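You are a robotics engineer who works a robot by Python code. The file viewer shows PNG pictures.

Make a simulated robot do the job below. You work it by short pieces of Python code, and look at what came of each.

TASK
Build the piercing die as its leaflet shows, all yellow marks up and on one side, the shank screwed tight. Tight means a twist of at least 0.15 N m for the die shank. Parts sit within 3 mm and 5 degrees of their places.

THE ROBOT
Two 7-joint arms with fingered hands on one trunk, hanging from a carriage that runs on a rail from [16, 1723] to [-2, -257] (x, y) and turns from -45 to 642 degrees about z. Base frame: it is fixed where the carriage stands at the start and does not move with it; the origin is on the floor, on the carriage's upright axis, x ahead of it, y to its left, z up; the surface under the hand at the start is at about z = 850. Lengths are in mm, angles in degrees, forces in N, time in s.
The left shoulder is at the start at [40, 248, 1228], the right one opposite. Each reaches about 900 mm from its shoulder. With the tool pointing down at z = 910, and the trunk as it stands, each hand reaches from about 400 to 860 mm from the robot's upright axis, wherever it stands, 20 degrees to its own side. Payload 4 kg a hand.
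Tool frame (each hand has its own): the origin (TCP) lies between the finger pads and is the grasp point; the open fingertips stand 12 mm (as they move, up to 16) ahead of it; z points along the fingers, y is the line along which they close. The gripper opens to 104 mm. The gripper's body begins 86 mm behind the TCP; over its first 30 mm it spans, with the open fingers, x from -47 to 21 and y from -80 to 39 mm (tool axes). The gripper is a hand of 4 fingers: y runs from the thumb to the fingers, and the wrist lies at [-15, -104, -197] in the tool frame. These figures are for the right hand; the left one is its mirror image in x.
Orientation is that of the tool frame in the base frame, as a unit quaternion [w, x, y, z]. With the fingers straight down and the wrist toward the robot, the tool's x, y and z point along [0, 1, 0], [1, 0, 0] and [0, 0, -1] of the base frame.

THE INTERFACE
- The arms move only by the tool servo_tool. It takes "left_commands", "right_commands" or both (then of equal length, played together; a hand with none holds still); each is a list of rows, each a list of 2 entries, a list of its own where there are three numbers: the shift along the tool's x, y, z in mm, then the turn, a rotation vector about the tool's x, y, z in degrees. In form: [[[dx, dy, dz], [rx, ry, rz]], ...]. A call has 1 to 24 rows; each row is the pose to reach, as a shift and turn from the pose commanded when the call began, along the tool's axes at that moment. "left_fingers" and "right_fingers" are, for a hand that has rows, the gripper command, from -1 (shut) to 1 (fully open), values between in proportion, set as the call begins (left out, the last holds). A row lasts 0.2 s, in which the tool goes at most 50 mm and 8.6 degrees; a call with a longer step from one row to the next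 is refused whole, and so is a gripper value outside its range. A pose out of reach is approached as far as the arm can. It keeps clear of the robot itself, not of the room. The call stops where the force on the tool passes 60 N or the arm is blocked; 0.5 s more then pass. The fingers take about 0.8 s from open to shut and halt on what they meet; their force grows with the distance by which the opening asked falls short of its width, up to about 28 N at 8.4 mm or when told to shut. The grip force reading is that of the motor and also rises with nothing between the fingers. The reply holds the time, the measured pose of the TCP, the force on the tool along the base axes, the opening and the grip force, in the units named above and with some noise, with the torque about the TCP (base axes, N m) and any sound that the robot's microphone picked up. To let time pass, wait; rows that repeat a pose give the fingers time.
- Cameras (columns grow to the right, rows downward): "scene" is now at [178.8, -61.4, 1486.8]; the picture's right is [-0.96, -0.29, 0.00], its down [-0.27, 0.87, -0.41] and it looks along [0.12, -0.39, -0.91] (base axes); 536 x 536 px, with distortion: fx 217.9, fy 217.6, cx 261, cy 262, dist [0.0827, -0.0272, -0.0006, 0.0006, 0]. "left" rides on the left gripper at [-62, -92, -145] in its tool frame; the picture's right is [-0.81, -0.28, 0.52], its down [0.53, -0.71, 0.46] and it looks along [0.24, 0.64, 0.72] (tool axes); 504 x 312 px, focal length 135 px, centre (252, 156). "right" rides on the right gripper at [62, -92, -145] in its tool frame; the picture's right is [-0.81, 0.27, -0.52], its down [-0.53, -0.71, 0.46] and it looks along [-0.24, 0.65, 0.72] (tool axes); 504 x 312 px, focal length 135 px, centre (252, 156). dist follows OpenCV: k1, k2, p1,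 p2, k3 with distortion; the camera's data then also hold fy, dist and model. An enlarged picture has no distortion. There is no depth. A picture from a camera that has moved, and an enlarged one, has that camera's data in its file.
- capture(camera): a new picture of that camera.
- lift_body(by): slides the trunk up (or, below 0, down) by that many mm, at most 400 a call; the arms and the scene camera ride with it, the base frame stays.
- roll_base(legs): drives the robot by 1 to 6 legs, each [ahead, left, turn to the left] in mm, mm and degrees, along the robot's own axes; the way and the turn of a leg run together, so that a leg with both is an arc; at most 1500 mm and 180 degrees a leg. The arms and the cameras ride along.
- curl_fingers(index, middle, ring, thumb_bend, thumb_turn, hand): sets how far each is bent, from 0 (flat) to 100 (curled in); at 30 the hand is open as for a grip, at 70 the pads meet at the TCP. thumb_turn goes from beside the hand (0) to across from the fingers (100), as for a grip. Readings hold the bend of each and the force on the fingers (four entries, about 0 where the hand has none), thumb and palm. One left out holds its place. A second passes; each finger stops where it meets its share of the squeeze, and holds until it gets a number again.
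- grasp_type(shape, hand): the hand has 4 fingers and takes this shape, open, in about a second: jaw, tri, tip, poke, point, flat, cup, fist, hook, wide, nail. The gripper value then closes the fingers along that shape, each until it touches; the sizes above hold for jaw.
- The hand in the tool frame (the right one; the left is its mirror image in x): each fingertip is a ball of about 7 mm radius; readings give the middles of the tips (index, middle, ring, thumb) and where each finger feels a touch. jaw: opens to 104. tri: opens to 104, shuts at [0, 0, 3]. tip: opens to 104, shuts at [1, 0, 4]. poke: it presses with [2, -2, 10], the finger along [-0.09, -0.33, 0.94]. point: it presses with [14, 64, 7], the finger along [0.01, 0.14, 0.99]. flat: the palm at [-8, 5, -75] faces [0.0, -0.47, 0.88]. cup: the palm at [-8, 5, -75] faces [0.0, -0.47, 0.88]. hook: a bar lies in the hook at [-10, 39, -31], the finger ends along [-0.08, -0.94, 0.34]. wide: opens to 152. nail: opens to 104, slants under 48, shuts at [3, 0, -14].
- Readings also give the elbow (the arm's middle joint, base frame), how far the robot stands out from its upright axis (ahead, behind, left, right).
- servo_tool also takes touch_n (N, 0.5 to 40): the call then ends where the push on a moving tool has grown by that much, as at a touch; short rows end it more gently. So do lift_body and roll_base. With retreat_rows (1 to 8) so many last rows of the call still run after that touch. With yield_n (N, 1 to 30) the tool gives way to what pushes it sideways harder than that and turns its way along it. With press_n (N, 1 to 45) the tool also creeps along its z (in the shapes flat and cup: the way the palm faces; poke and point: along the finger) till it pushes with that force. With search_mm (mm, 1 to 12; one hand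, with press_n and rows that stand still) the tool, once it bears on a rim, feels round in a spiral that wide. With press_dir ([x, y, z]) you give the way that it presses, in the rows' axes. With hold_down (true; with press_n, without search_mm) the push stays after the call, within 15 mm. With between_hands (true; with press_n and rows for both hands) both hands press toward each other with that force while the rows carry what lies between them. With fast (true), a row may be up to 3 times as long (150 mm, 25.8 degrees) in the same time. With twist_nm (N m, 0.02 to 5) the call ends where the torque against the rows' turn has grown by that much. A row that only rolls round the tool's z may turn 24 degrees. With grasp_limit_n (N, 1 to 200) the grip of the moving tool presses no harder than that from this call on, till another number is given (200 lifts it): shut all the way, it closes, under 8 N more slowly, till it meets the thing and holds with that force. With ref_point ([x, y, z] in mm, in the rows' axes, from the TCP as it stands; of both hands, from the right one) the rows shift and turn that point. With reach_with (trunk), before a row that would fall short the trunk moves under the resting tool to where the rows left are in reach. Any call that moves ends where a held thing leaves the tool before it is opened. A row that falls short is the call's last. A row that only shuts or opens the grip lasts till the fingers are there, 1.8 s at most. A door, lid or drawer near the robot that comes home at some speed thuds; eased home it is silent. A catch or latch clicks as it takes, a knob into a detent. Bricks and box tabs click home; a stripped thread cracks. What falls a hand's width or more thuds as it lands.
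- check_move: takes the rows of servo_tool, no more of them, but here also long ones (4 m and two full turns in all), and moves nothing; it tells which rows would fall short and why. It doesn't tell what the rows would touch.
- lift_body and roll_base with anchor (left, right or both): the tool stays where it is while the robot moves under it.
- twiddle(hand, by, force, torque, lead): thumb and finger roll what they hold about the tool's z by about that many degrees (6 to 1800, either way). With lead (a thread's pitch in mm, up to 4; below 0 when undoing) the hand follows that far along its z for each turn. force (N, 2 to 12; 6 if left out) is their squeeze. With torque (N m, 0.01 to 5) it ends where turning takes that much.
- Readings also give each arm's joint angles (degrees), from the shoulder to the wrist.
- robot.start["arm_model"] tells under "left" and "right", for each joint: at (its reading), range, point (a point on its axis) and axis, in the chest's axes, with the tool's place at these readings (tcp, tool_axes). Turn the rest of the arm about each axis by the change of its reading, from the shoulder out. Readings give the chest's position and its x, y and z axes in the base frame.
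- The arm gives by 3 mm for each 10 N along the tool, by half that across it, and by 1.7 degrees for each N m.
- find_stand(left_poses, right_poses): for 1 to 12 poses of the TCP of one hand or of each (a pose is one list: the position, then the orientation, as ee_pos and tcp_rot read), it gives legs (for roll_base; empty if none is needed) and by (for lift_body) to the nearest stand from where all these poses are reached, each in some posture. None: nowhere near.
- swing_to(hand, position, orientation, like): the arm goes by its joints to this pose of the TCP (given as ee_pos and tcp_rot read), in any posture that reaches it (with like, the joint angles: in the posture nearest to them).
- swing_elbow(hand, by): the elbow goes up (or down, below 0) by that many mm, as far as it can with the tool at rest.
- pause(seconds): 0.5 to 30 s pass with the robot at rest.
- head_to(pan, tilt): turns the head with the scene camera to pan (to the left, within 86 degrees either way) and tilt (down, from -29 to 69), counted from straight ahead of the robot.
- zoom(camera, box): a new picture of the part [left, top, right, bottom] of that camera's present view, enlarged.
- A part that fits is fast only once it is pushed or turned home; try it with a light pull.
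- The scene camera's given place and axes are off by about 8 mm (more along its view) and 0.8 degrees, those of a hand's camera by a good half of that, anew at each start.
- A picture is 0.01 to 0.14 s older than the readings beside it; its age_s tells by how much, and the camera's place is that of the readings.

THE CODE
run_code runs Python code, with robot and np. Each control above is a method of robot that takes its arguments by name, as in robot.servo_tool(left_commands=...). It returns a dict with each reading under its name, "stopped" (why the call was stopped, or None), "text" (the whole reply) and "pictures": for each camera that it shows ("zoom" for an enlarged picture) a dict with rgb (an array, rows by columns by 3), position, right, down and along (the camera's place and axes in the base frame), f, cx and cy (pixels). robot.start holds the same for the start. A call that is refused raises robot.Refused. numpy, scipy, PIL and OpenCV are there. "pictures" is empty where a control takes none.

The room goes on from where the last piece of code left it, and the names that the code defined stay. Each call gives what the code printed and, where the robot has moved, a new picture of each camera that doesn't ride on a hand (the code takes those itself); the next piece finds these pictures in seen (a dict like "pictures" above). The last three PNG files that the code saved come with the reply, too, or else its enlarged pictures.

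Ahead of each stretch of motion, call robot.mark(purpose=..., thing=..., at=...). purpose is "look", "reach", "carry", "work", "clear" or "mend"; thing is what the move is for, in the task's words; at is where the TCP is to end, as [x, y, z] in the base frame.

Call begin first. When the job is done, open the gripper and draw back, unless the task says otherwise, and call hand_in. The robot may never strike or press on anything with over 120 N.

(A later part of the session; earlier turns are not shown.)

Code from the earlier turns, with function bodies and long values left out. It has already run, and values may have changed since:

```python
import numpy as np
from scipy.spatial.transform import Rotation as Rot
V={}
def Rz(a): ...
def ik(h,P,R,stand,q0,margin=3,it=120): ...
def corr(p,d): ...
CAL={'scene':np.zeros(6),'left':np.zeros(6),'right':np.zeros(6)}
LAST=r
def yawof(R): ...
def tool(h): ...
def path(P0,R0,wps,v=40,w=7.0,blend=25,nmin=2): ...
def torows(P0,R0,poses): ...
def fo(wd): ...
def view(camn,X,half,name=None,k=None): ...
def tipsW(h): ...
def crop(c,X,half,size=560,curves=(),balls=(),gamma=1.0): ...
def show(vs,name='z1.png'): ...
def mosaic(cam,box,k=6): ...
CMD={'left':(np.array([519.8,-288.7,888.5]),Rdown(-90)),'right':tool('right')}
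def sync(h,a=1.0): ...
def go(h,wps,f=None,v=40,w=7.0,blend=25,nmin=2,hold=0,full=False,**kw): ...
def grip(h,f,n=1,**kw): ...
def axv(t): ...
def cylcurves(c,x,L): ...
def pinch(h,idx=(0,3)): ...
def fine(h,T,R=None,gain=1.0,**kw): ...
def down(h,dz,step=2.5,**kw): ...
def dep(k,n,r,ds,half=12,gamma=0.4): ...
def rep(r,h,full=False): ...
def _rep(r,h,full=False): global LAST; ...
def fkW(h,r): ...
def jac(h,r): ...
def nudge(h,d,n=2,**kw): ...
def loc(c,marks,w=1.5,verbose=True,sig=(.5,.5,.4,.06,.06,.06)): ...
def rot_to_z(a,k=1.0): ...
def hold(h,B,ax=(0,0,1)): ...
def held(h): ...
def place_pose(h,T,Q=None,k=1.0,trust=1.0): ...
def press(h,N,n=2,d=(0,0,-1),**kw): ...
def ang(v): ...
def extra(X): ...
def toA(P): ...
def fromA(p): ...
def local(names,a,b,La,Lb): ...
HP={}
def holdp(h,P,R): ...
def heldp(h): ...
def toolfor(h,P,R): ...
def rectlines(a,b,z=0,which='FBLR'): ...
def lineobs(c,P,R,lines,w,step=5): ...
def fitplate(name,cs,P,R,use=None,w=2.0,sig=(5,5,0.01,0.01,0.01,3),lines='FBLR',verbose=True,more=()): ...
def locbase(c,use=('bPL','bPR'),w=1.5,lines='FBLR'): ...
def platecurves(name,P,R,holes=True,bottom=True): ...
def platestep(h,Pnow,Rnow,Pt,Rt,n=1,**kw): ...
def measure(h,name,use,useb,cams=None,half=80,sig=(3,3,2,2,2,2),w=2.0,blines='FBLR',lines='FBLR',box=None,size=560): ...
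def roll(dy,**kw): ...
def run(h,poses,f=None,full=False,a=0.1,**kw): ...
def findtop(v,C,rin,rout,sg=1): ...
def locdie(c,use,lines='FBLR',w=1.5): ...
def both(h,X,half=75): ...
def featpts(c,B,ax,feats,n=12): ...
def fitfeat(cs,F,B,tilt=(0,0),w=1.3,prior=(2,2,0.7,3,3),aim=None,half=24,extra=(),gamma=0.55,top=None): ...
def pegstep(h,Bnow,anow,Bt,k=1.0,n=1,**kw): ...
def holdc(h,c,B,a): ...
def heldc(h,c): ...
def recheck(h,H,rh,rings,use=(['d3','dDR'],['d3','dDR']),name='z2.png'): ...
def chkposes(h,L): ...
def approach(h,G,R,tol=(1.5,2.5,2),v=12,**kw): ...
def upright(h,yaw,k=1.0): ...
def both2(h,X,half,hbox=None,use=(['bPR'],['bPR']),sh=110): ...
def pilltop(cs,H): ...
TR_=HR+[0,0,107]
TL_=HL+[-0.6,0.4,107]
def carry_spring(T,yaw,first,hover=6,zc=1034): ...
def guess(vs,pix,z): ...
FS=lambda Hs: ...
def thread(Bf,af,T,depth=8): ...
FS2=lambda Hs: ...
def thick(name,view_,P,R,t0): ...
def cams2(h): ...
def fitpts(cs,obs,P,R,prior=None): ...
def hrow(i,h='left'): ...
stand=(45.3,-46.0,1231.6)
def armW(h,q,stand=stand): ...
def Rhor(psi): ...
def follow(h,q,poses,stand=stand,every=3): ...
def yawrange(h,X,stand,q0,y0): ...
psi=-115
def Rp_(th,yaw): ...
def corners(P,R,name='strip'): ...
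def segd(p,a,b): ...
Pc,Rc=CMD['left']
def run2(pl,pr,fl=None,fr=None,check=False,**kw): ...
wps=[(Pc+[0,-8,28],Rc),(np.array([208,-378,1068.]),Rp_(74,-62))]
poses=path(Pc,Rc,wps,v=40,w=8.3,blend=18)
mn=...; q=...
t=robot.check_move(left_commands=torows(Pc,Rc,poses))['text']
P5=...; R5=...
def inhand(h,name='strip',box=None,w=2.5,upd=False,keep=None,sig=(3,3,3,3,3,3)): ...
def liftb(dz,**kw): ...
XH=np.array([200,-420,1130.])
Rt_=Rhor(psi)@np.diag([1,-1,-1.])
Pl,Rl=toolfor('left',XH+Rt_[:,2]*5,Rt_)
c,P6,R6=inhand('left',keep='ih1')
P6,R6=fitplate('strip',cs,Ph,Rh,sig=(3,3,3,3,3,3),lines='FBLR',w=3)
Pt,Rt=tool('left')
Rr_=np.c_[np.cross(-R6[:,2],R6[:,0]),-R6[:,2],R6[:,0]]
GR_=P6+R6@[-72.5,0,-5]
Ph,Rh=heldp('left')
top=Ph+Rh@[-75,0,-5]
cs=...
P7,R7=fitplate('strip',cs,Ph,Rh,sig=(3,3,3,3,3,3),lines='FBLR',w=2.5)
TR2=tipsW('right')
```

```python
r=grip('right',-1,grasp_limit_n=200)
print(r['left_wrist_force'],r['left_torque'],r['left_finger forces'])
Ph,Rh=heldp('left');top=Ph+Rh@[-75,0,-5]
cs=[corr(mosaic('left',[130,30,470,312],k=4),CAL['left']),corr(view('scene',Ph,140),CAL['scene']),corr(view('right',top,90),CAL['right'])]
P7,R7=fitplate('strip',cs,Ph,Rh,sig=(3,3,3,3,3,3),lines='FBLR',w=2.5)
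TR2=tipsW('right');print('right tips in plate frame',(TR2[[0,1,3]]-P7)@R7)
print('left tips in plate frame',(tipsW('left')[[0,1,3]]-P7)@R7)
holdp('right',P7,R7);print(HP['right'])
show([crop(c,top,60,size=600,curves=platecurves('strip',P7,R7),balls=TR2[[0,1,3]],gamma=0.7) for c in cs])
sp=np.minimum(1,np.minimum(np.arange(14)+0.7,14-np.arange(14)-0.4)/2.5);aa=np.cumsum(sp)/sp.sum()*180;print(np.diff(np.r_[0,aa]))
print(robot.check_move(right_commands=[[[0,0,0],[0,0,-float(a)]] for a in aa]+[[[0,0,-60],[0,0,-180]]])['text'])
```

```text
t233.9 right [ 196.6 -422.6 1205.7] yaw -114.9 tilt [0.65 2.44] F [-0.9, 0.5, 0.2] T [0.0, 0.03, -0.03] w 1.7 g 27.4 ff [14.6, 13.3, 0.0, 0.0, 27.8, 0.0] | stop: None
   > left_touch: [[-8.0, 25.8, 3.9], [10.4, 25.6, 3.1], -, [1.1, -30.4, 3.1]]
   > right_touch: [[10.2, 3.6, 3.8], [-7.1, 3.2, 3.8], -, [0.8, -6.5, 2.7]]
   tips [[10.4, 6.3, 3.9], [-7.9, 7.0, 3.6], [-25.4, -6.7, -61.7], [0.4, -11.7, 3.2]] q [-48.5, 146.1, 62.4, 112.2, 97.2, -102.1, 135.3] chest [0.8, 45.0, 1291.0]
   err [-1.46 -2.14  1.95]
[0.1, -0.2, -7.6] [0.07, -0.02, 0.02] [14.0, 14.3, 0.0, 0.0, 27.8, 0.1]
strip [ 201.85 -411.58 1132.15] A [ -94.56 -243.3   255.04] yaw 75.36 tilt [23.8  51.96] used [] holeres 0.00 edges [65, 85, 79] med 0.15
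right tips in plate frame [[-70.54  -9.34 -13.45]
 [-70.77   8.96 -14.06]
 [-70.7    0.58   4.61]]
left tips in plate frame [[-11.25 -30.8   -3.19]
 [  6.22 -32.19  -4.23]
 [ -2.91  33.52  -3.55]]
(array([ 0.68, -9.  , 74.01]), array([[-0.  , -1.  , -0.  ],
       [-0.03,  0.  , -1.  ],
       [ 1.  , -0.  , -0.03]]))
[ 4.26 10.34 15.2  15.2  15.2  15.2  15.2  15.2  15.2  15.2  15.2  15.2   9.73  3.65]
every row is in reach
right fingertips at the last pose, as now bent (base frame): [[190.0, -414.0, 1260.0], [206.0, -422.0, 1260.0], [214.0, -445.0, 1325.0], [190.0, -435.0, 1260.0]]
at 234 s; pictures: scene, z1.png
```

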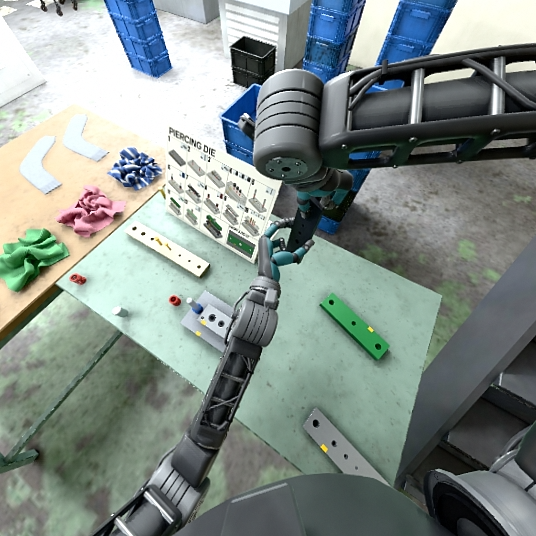

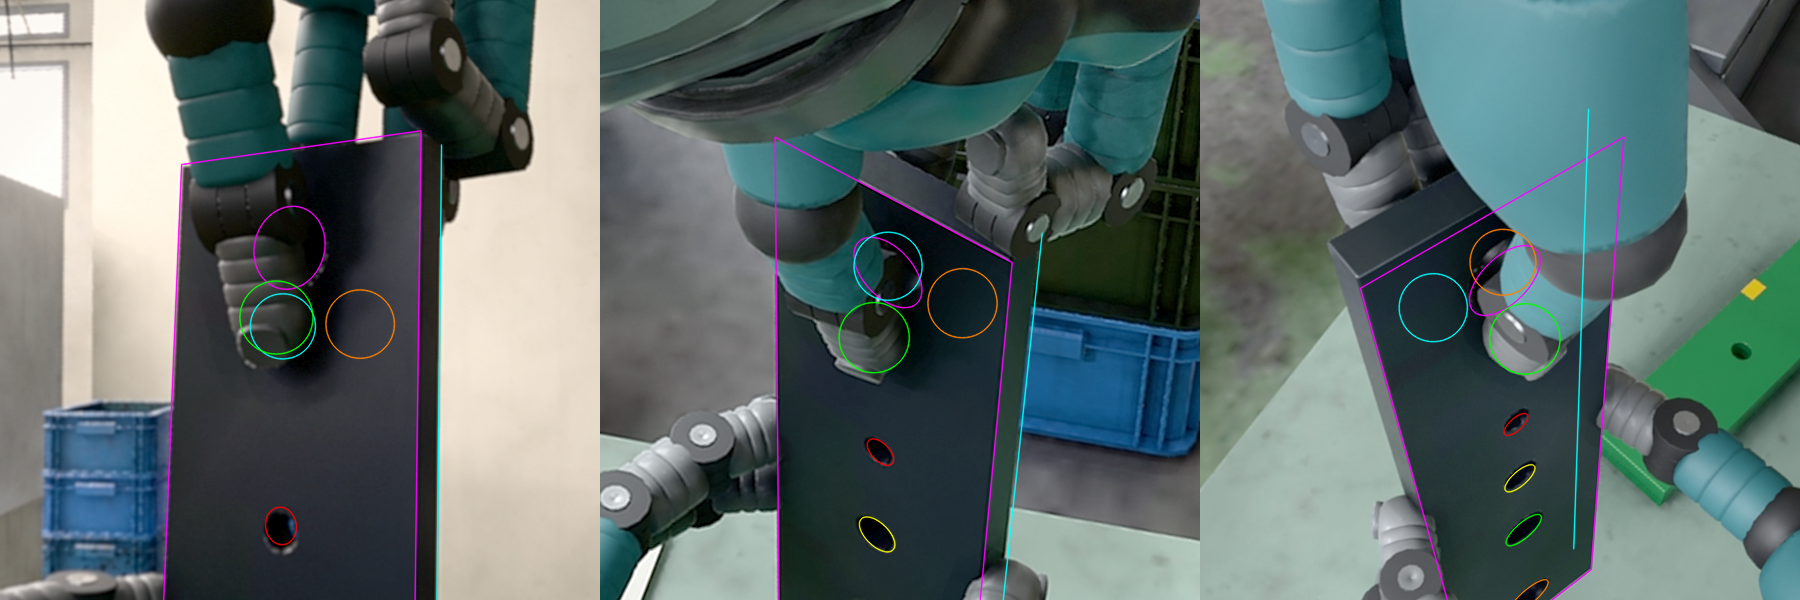

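```python
robot.mark(purpose='mend',thing='stripper plate: turn it half a turn so that its mark faces the left hand',at=[float(v) for v in CMD['right'][0]])
Pl,Rl=CMD['left'];Pr,Rr0=CMD['right']
lz=[0,0,-4,-11,-18,-22]+[-22]*12
ra=[0,0,0,0]+list(aa)
r=robot.servo_tool(left_commands=[[[0,0,float(z)],[0,0,0]] for z in lz],right_commands=[[[0,0,0],[0,0,-float(a)]] for a in ra],left_fingers=float(fo(88)))
rep(r,'left',True);_rep(r,'right',True)
CMD['left']=(Pl+Rl[:,2]*-22,Rl);CMD['right']=(Pr,Rr0@Rz(180))
if r['stopped']: sync('left');sync('right')
Ph,Rh=heldp('right');
# new plate frame: marked face toward the left hand
Pm=Ph-Rh[:,2]*10;Rm=Rh@np.diag([1,-1,-1.])
cs=[corr(mosaic('left',[130,30,470,312],k=4),CAL['left']),corr(view('scene',Pm,140),CAL['scene'])]
P8,R8=fitplate('strip',cs,Pm,Rm,sig=(4,4,4,3,3,3),lines='FBLR',w=4)
P8,R8=fitplate('strip',cs,P8,R8,sig=(4,4,4,3,3,3),lines='FBLR',w=2)
print('left tips in plate frame',(tipsW('left')[[0,1,3]]-P8)@R8)
print('right tips in plate frame',(tipsW('right')[[0,1,3]]-P8)@R8)
show([crop(c,Pm,125,size=900,curves=platecurves('strip',P8,R8),balls=tipsW('left')[[0,1,3]],gamma=0.7) for c in cs])
```

```text
t238.8 left [ 212.2 -392.3 1135.9] yaw -23.6 tilt [-22.95 -52.5 ] F [0.1, 0.0, -0.5] T [0.02, 0.01, 0.01] w 87.8 g 0.0 ff [0.1, 0.1, 0.0, 0.1, 0.0, 0.1] | stop: None
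   > right_touch: [[8.4, 3.2, 5.1], [-9.8, 1.8, 2.5], -, [1.0, -7.9, 2.7]]
   tips [[-9.3, 50.6, 4.0], [8.4, 51.5, 4.2], [25.4, -6.2, -54.4], [-0.3, -52.5, 3.0]] q [1.3, -1.3, -45.8, 119.0, -27.3, -34.8, 113.4] chest [0.9, 44.9, 1291.3]
t238.8 right [ 196.8 -422.  1201. ] yaw 65.4 tilt [1.02 3.06] F [0.2, -0.4, -2.8] T [0.03, 0.0, -0.02] w 1.7 g 28.0 ff [13.9, 11.4, 0.1, 0.0, 25.1, 0.1] | stop: None
   > right_touch: [[8.4, 3.2, 5.1], [-9.8, 1.8, 2.5], -, [1.0, -7.9, 2.7]]
   tips [[9.0, 6.7, 4.2], [-9.6, 6.1, 4.3], [-24.9, -3.6, -66.5], [0.4, -11.7, 3.2]] q [-58.6, 128.7, 63.7, 95.4, 148.0, -76.7, -77.5] chest [0.9, 44.9, 1291.3]
strip [ 197.2  -418.14 1125.87] A [ -99.14 -249.91  248.76] yaw 26.58 tilt [21.45 53.13] used ['lst3', 'lstPR', 'sstPL', 'sst3'] holeres 1.01 edges [54, 55] med 0.09
strip [ 197.2  -417.98 1125.67] A [ -99.15 -249.74  248.55] yaw -40.59 tilt [21.41 53.15] used ['lstPR', 'sst3'] holeres 0.90 edges [53, 53] med 0.08
left tips in plate frame [[-18.66 -54.98  23.86]
 [ -0.95 -55.58  23.78]
 [-11.44  48.18  27.93]]
right tips in plate frame [[-71.61   7.23   3.34]
 [-71.28 -11.32   1.89]
 [-71.46  -0.5  -15.46]]
at 239 s; pictures: scene, z1.png
```

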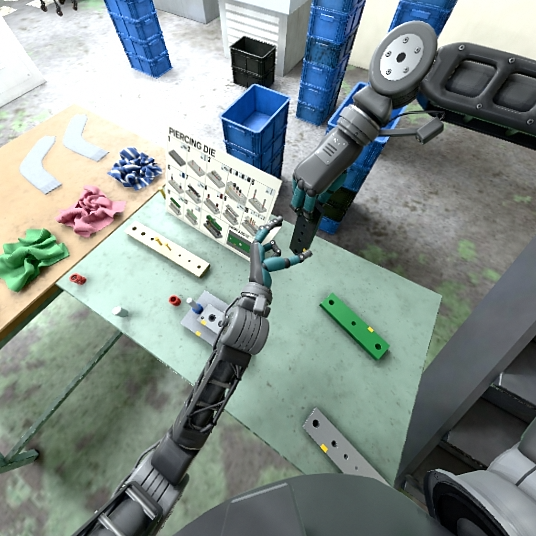

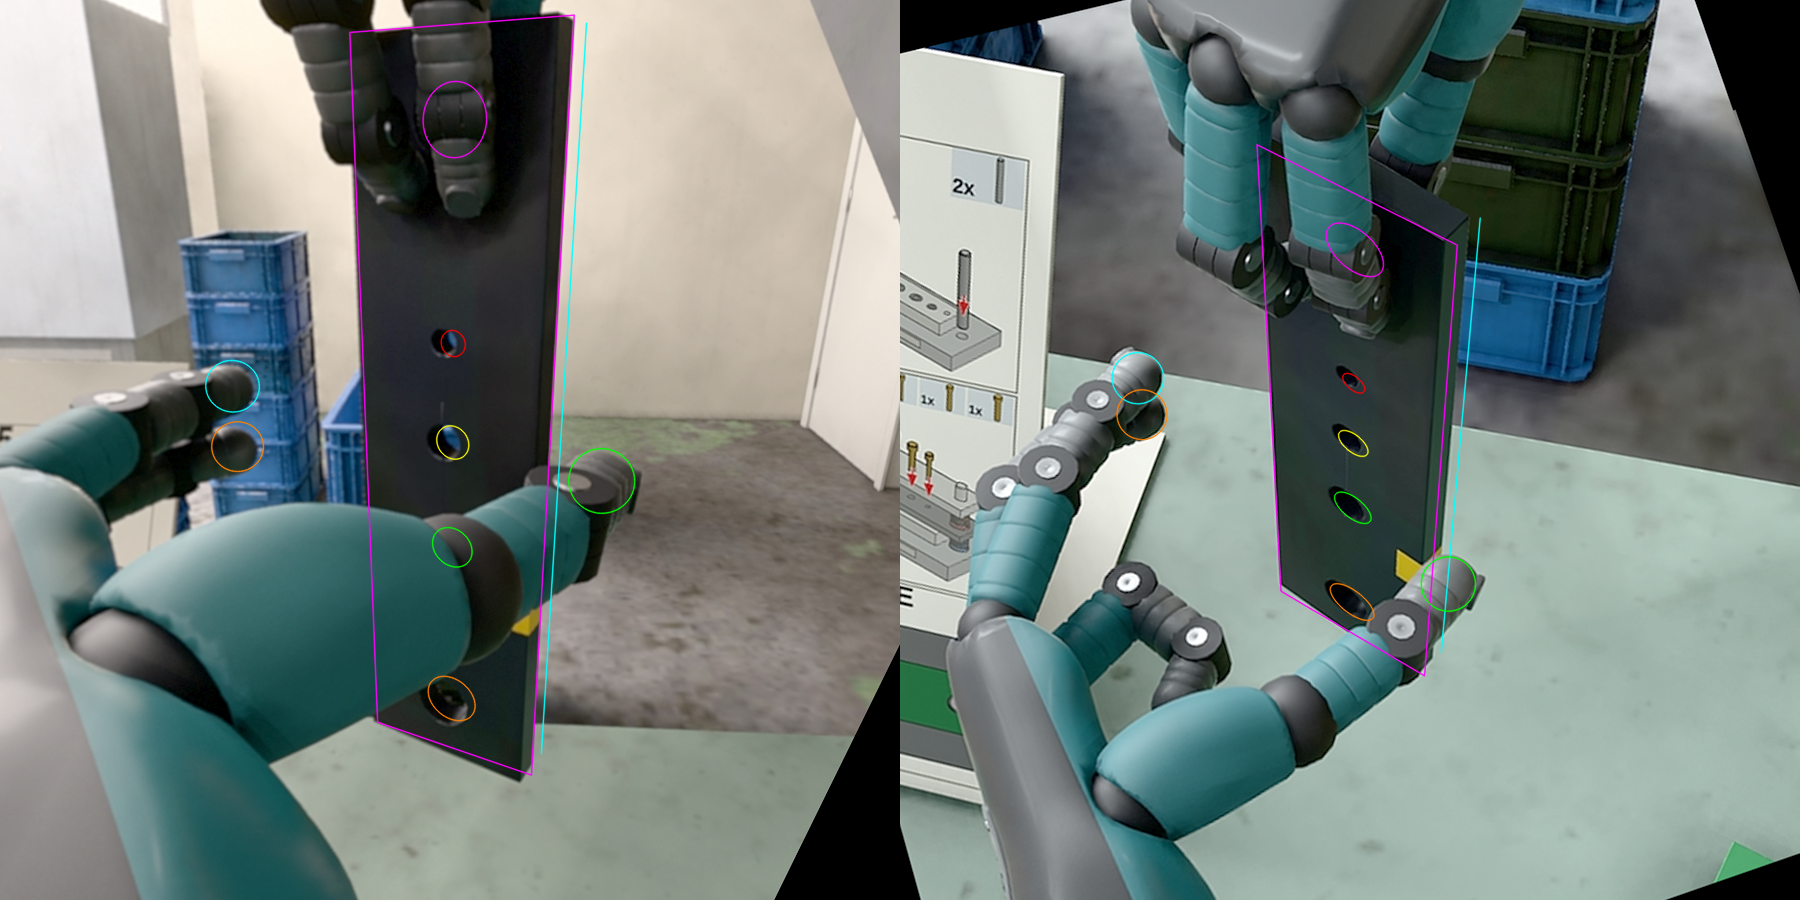

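```python
vs=[crop(c,Pm,125,size=900,gamma=0.45) for c in cs];show(vs)
```

```text
at 239 s; pictures: z1.png
```

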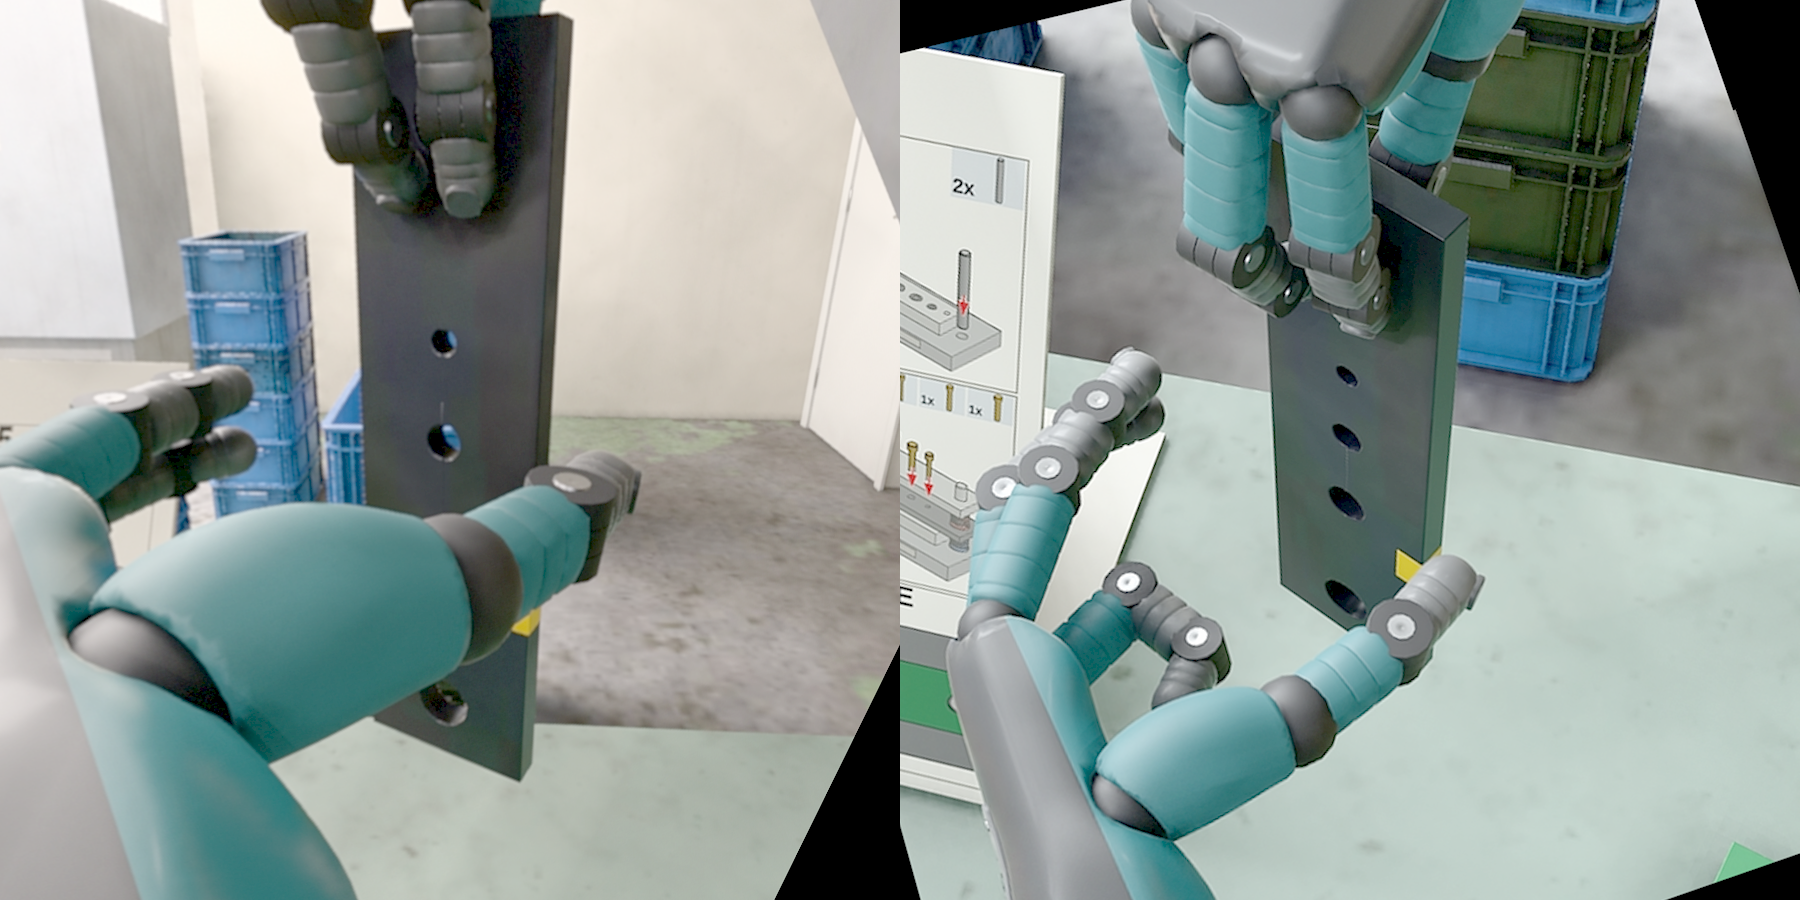

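```python
obs=[[([-105,28,0],(556,13)),([-105,28,-10],(574,17)),([105,28,0],(521,782)),([105,28,-10],(531,771)),([-31,0,0],(443.5,343)),([-3,0,0],(444,442))],
     [([-105,28,0],(545,240)),([-105,28,-10],(570,217)),([105,-28,0],(381,583)),([-31,0,0],(447,377)),([-3,0,0],(447,437)),([30,0,0],(446.5,503))]]
P8,R8=fitpts(vs,obs,P8,R8)
BL=[(np.array([-105,28,-10.]),np.array([105,28,-10.]))]
P8,R8=fitplate('strip',cs,P8,R8,sig=(2,2,2,2,2,2),lines='FBLR',w=1.2,more=BL)
print(P8,R8)
print('left tips in plate frame',(tipsW('left')[[0,1,3]]-P8)@R8)
print('right tips in plate frame',(tipsW('right')[[0,1,3]]-P8)@R8)
show([crop(c,Pm,125,size=900,curves=platecurves('strip',P8,R8),balls=tipsW('left')[[0,1,3]],gamma=0.5) for c in cs])
print(LAST['right_wrist_force'],LAST['right_torque'])
```

```text
pose [ 199.46 -419.48 1125.84] x [ 0.    0.01 -1.  ] y [-0.87  0.49  0.  ] z [0.49 0.87 0.01] res 8.5
strip [ 199.7  -422.07 1124.68] A [ -96.6  -253.81  247.57] yaw 83.08 tilt [25.14 51.47] used ['lstPL', 'lst3', 'lstPR', 'sst3'] holeres 0.95 edges [94, 113] med 0.17
[ 199.7  -422.07 1124.68] [[ 0.   -0.9   0.44]
 [ 0.02  0.44  0.9 ]
 [-1.    0.01  0.02]]
left tips in plate frame [[-19.58 -48.88  30.7 ]
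 [ -1.88 -49.67  30.3 ]
 [-11.28  54.23  27.24]]
right tips in plate frame [[-72.35  12.3    6.89]
 [-72.23  -6.31   6.76]
 [-72.68   3.24 -11.31]]
[0.2, -0.4, -2.8] [0.03, 0.0, -0.02]
at 239 s; pictures: z1.png
```

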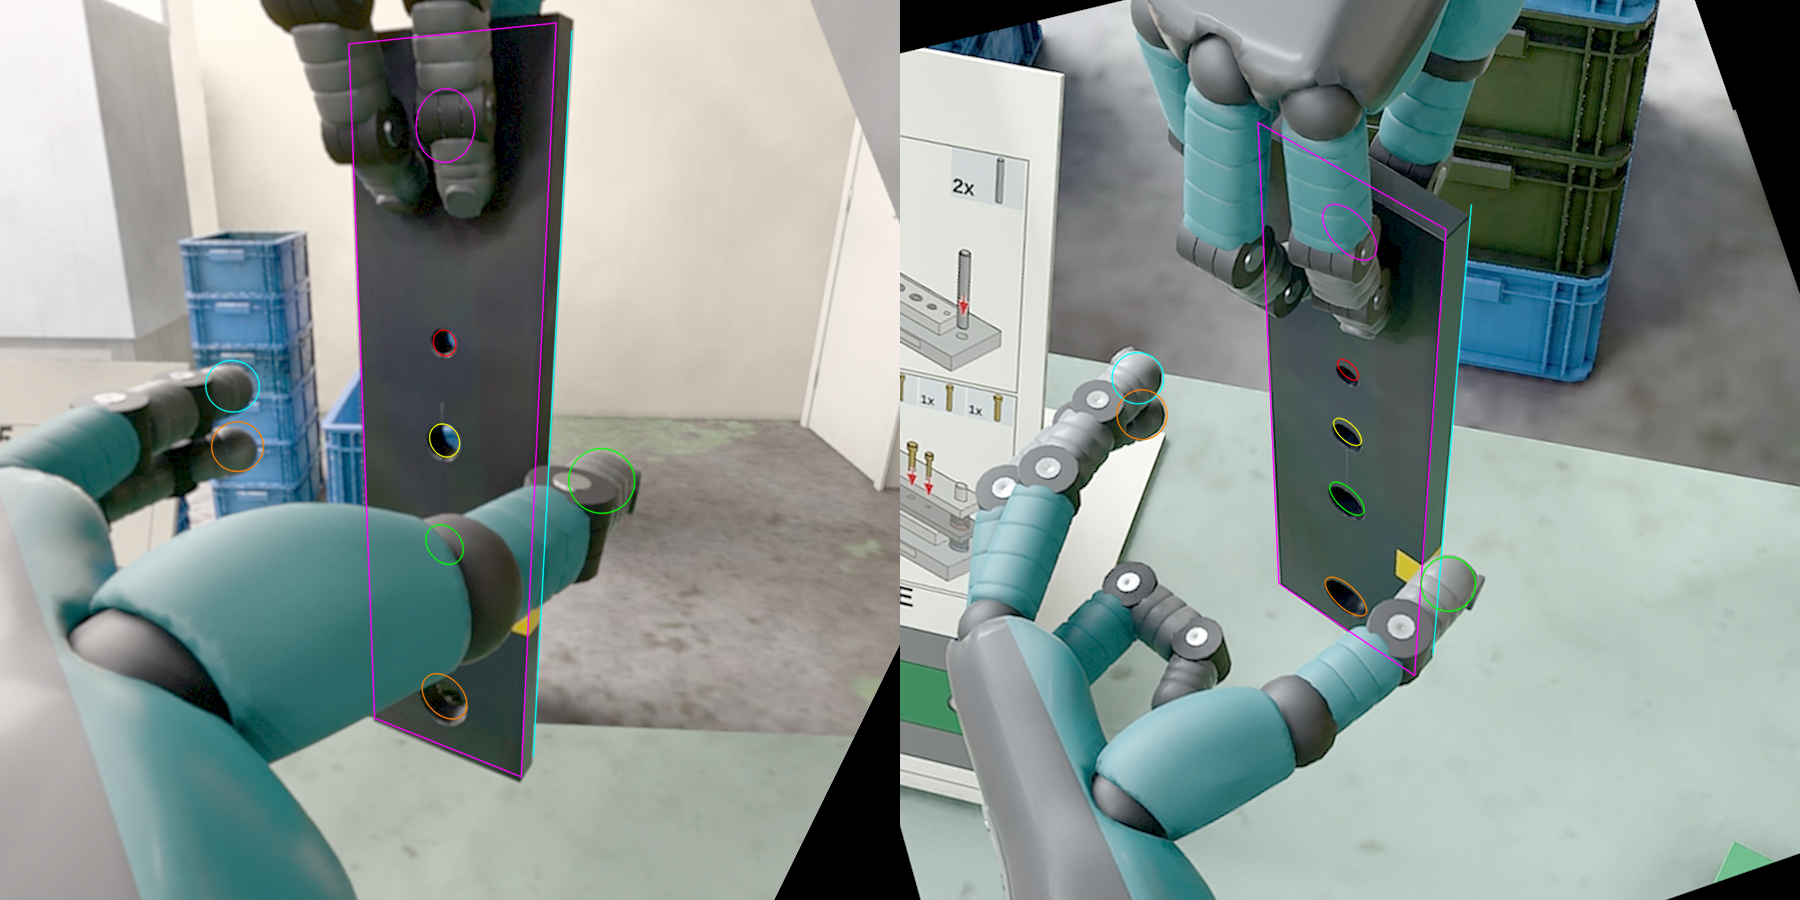

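```python
P9,R9=fitpts(vs[:1],obs[:1],P8,R8)
P9,R9=fitplate('strip',cs[:1],P9,R9,sig=(3,3,3,2,2,2),lines='FBLR',w=1.0,more=BL)
print(P9,R9)
print('left tips in plate frame',(tipsW('left')[[0,1,3]]-P9)@R9)
print('right tips in plate frame',(tipsW('right')[[0,1,3]]-P9)@R9)
c1,t1=V['ih1'];Ph=t1[0]+t1[1]@HP['left'][0];Rh=t1[1]@HP['left'][1]
Pq,Rq=fitplate('strip',[c1],Ph,Rh,sig=(3,3,3,2,2,2),lines='FBLR',w=1.5,more=BL);print('ih1',t1[1].T@(Pq-t1[0]),np.degrees(Rot.from_matrix(t1[1].T@Rq@np.diag([1,-1,-1.])).as_rotvec()))
c0_,t0=V['ih0'];Ph0=t0[0]+t0[1]@HP['left'][0];Rh0=t0[1]@HP['left'][1]
Pq0,Rq0=fitplate('strip',[c0_],Ph0,Rh0,sig=(3,3,3,2,2,2),lines='FBLR',w=1.5,more=BL);print('ih0',t0[1].T@(Pq0-t0[0]),np.degrees(Rot.from_matrix(t0[1].T@Rq0@np.diag([1,-1,-1.])).as_rotvec()))
show([crop(cs[0],Pm,135,size=900,curves=platecurves('strip',P9,R9),balls=tipsW('left')[[0,1,3]],gamma=0.5),crop(c1,Pq,135,size=900,curves=platecurves('strip',Pq,Rq),gamma=0.5)])
```

```text
pose [ 199.72 -417.89 1125.81] x [ 0.  0. -1.] y [-0.88  0.48  0.  ] z [0.48 0.88 0.  ] res 8.0
strip [ 199.88 -418.97 1126.58] A [ -96.45 -250.72  249.47] yaw 81.51 tilt [26.01 51.03] used ['lst2', 'lst3'] holeres 0.34 edges [108] med 0.09
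[ 199.88 -418.97 1126.58] [[ 0.   -0.89  0.45]
 [ 0.03  0.45  0.89]
 [-1.    0.01  0.03]]
left tips in plate frame [[-17.62 -49.58  28.78]
 [  0.08 -50.41  28.26]
 [ -9.16  53.44  23.52]]
right tips in plate frame [[-70.47  11.29   4.34]
 [-70.38  -7.31   4.53]
 [-70.95   1.93 -13.7 ]]
strip [ 201.54 -413.11 1131.76] A [ -94.85 -244.84  254.65] yaw 71.77 tilt [23.41 52.19] used ['lst2'] holeres 0.41 edges [102] med 0.06
ih1 [ 3.04 -0.39  0.67] [0.58 2.66 0.55]
strip [ 209.18 -375.36 1064.83] A [ -87.58 -207.01  187.72] yaw 27.01 tilt [48.83 25.71] used [] holeres 0.00 edges [102] med 0.10
ih0 [ 4.2  -0.51  0.12] [ 0.31 -0.39  0.46]
at 239 s; pictures: z1.png
```

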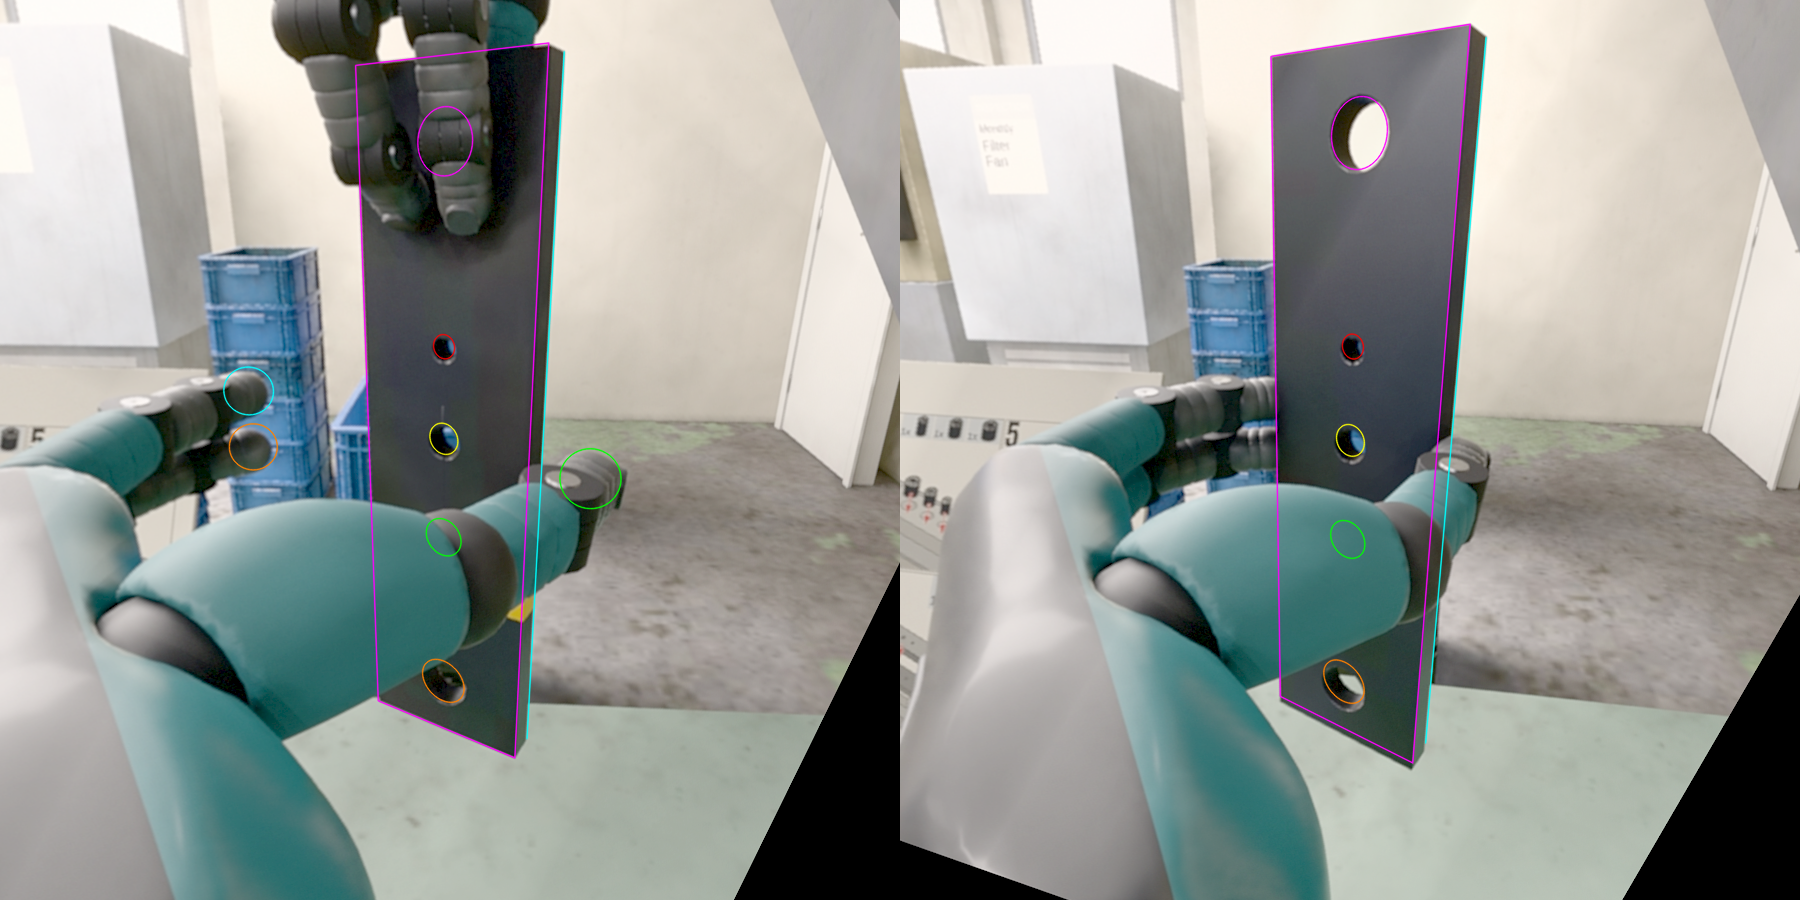

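```python
Rm9=Rot.from_matrix([R9,R8,Rm]).mean().as_matrix();Pm9=(2*P9+P8)/3
Rl=Rm9@np.diag([1,-1,-1.]);Gl=Pm9+Rm9@[0.5,0,-5.7]
print(Gl,np.degrees(Rot.from_matrix(Rl@CMD['left'][1].T).as_rotvec()))
off=CMD['left'][0]-tool('left')[0];print('off',off)
robot.mark(purpose='mend',thing='stripper plate: left hand takes it back from the marked side',at=[float(v) for v in Gl])
r=go('left',[(Gl+off*0.7,Rl)],f=fo(70),v=12,touch_n=4,full=True)
cs=[corr(mosaic('left',[130,30,470,312],k=4),CAL['left']),corr(view('scene',Pm,140),CAL['scene'])]
P10,R10=fitplate('strip',cs[:1],Pm9,Rm9,sig=(3,3,3,2,2,2),lines='FBLR',w=1.8,more=BL)
print('left tips in plate frame',(tipsW('left')[[0,1,3]]-P10)@R10)
print('left tips in old plate frame',(tipsW('left')[[0,1,3]]-Pm9)@Rm9)
show([crop(c,Pm,115,size=900,curves=platecurves('strip',P10,R10),balls=tipsW('left')[[0,1,3]],gamma=0.5) for c in cs])
```

```text
[ 197.35 -425.12 1125.31] [ 0.77 -0.51 -2.18]
off [-0.3  -2.81 -3.51]
t240.7 left [ 197.2 -425.8 1126.2] yaw -25.7 tilt [-24.8  -51.63] F [0.2, -0.5, -0.2] T [-0.01, -0.01, -0.02] w 70.7 g 0.0 ff [0.1, 0.0, 0.1, 0.0, 0.0, 0.0] | stop: None
   > right_touch: [[8.9, 3.5, 3.9], [-9.7, 1.8, 2.7], -, [0.2, -8.4, 2.9]]
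   tips [[-8.5, 41.4, 4.4], [8.6, 42.0, 4.4], [25.4, -6.2, -54.4], [-0.4, -42.7, 2.7]] q [9.6, -0.7, -50.2, 112.0, -29.8, -35.9, 121.9] chest [1.1, 44.9, 1291.0]
   err [0.07 1.29 3.35]
strip [ 200.02 -419.3  1125.46] A [ -96.31 -251.04  248.35] yaw 80.17 tilt [25.25 51.41] used ['lst2'] holeres 0.39 edges [109] med 0.12
left tips in plate frame [[ -9.55 -41.74 -11.09]
 [  7.54 -42.39 -11.09]
 [ -1.17  42.35 -10.13]]
left tips in old plate frame [[ -9.01 -41.55 -10.64]
 [  8.09 -42.19 -10.66]
 [ -0.72  42.54  -9.15]]
at 241 s; pictures: scene, z1.png
```

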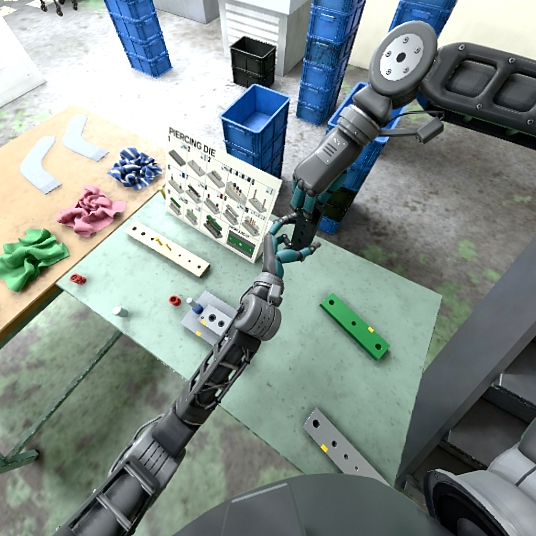

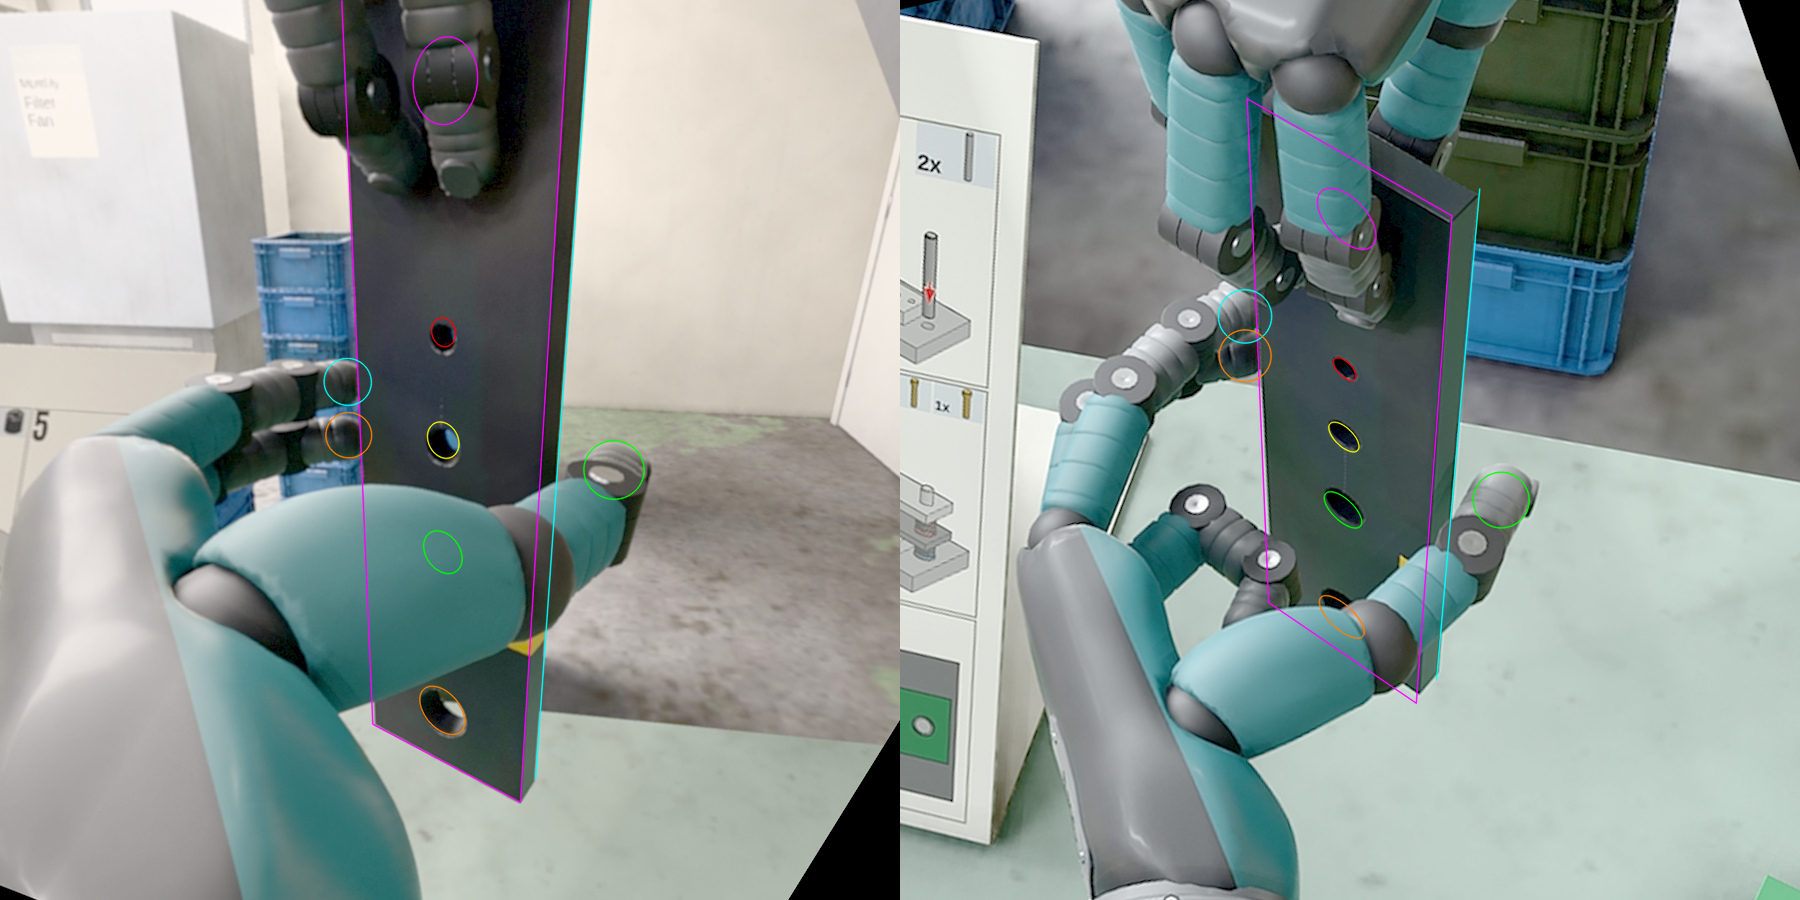

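```python
Pc,Rc=CMD['left']
r=run('left',[(Pc-Rc[:,2]*1.0,Rc)]*4,f=-1,full=True,a=0,grasp_limit_n=200)
print(r['right_wrist_force'],r['right_torque'],r['right_finger forces'])
cs=[corr(mosaic('left',[130,30,470,312],k=4),CAL['left']),corr(view('scene',Pm,140),CAL['scene'])]
P11,R11=fitplate('strip',cs[:1],P10,R10,sig=(3,3,3,2,2,2),lines='FBLR',w=1.8,more=BL)
print('left tips in plate frame',(tipsW('left')[[0,1,3]]-P11)@R11)
holdp('left',P11,R11);print(HP['left'])
show([crop(c,Pm,115,size=900,curves=platecurves('strip',P11,R11),balls=tipsW('left')[[0,1,3]],gamma=0.5) for c in cs])
```

```text
t242.0 left [ 198.4 -423.3 1127.2] yaw -25.7 tilt [-24.8  -51.63] F [-0.1, -0.2, -0.4] T [0.0, 0.02, 0.0] w 53.8 g 18.9 ff [1.5, 0.1, 0.0, 0.0, 0.8, 0.1] | stop: None
   > left_touch: [[-8.3, 24.8, 3.6], -, -, [-0.2, -31.1, 3.6]]
   > right_touch: [[8.7, 2.8, 4.0], [-9.9, 1.8, 2.5], -, [-0.1, -8.2, 3.2]]
   tips [[-7.9, 30.5, 4.4], [8.9, 33.9, 4.7], [25.4, -6.2, -54.4], [-0.4, -38.4, 2.9]] q [9.6, -0.4, -50.1, 112.4, -29.5, -36.0, 121.8] chest [0.8, 45.0, 1290.9]
   (resync, err [0.82 2.76 3.99] )
[-0.7, 1.4, -2.7] [0.02, 0.02, 0.0] [14.6, 11.9, 0.0, 0.0, 26.8, 0.1]
strip [ 199.29 -417.94 1125.56] A [ -97.05 -249.69  248.45] yaw 96.00 tilt [25.31 51.39] used ['lst2', 'lst3'] holeres 0.48 edges [110] med 0.09
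left tips in plate frame [[ -9.89 -32.03  -9.27]
 [  6.88 -35.56  -9.52]
 [ -1.87  36.83  -8.44]]
(array([ 1.76, -1.51, -5.18]), array([[ 1.  , -0.01,  0.  ],
       [-0.01, -1.  ,  0.01],
       [ 0.  , -0.01, -1.  ]]))
at 242 s; pictures: scene, z1.png
```

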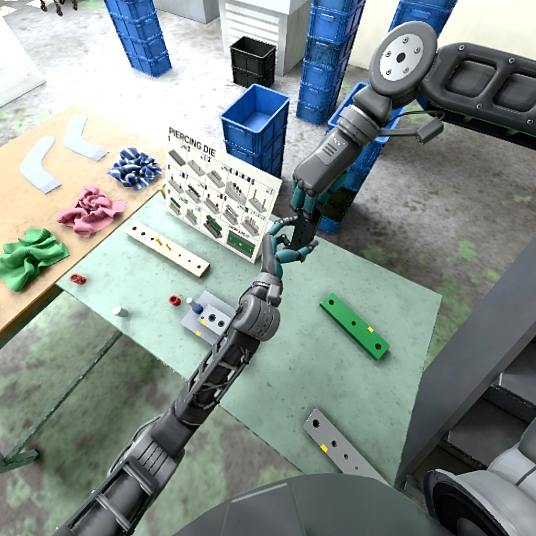

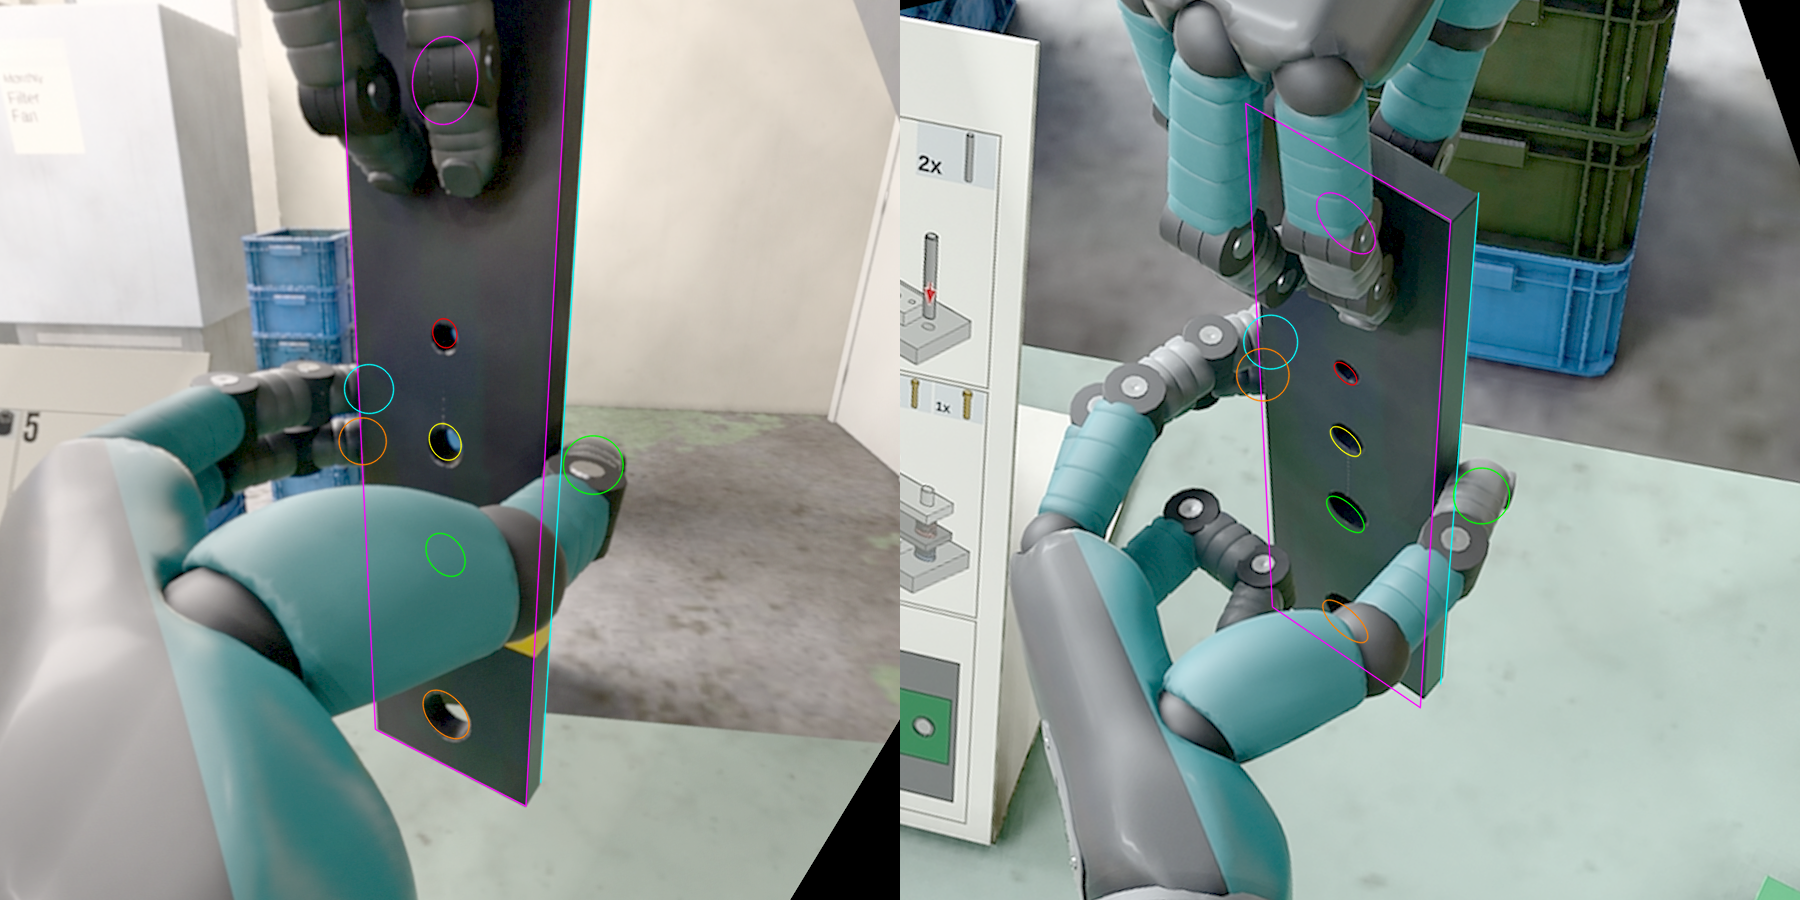

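```python
r=grip('left',-1,grasp_limit_n=200)
print(r['right_wrist_force'],r['right_torque'],r['right_finger forces'])
cs=[corr(mosaic('left',[130,30,470,312],k=4),CAL['left']),corr(view('scene',Pm,140),CAL['scene'])]
P11,R11=fitplate('strip',cs[:1],P11,R11,sig=(3,3,3,2,2,2),lines='FBLR',w=1.8,more=BL)
print('left tips in plate frame',(tipsW('left')[[0,1,3]]-P11)@R11)
holdp('left',P11,R11);print(HP['left']);V['ih2']=(cs[0],tool('left'))
show([crop(c,Pm,115,size=900,curves=platecurves('strip',P11,R11),balls=tipsW('left')[[0,1,3]],gamma=0.5) for c in cs])
```

```text
t242.8 left [ 197.9 -423.3 1127.5] yaw -25.6 tilt [-24.74 -51.66] F [0.4, 0.8, 0.2] T [-0.02, -0.07, -0.02] w 44.2 g 27.7 ff [13.4, 13.8, 0.0, 0.1, 27.8, 0.0] | stop: None
   > left_touch: [[-8.3, 27.4, 4.2], [8.3, 27.4, 3.1], -, [-0.5, -29.1, 3.4]]
   > right_touch: [[9.1, 3.2, 4.4], [-9.9, 1.7, 2.4], -, [-0.3, -8.4, 3.2]]
   tips [[-7.9, 30.5, 4.4], [8.6, 31.3, 3.2], [25.5, -7.5, -61.4], [-0.2, -34.7, 3.3]] q [9.6, -0.4, -50.1, 112.4, -29.5, -35.9, 121.8] chest [0.8, 45.0, 1290.9]
   err [-0.5  0.   0.3]
[0.2, -0.8, -2.4] [0.02, -0.01, 0.02] [14.6, 12.2, 0.1, 0.0, 26.8, 0.0]
strip [ 199.92 -417.79 1125.57] A [ -96.43 -249.54  248.46] yaw 76.72 tilt [24.92 51.58] used ['lst2'] holeres 0.76 edges [108] med 0.11
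left tips in plate frame [[-10.06 -31.06 -10.07]
 [  6.44 -31.91  -8.89]
 [ -2.18  34.12  -9.21]]
(array([ 2.06, -0.56, -5.79]), array([[ 1., -0., -0.],
       [-0., -1.,  0.],
       [-0., -0., -1.]]))
at 243 s; pictures: scene, z1.png
```

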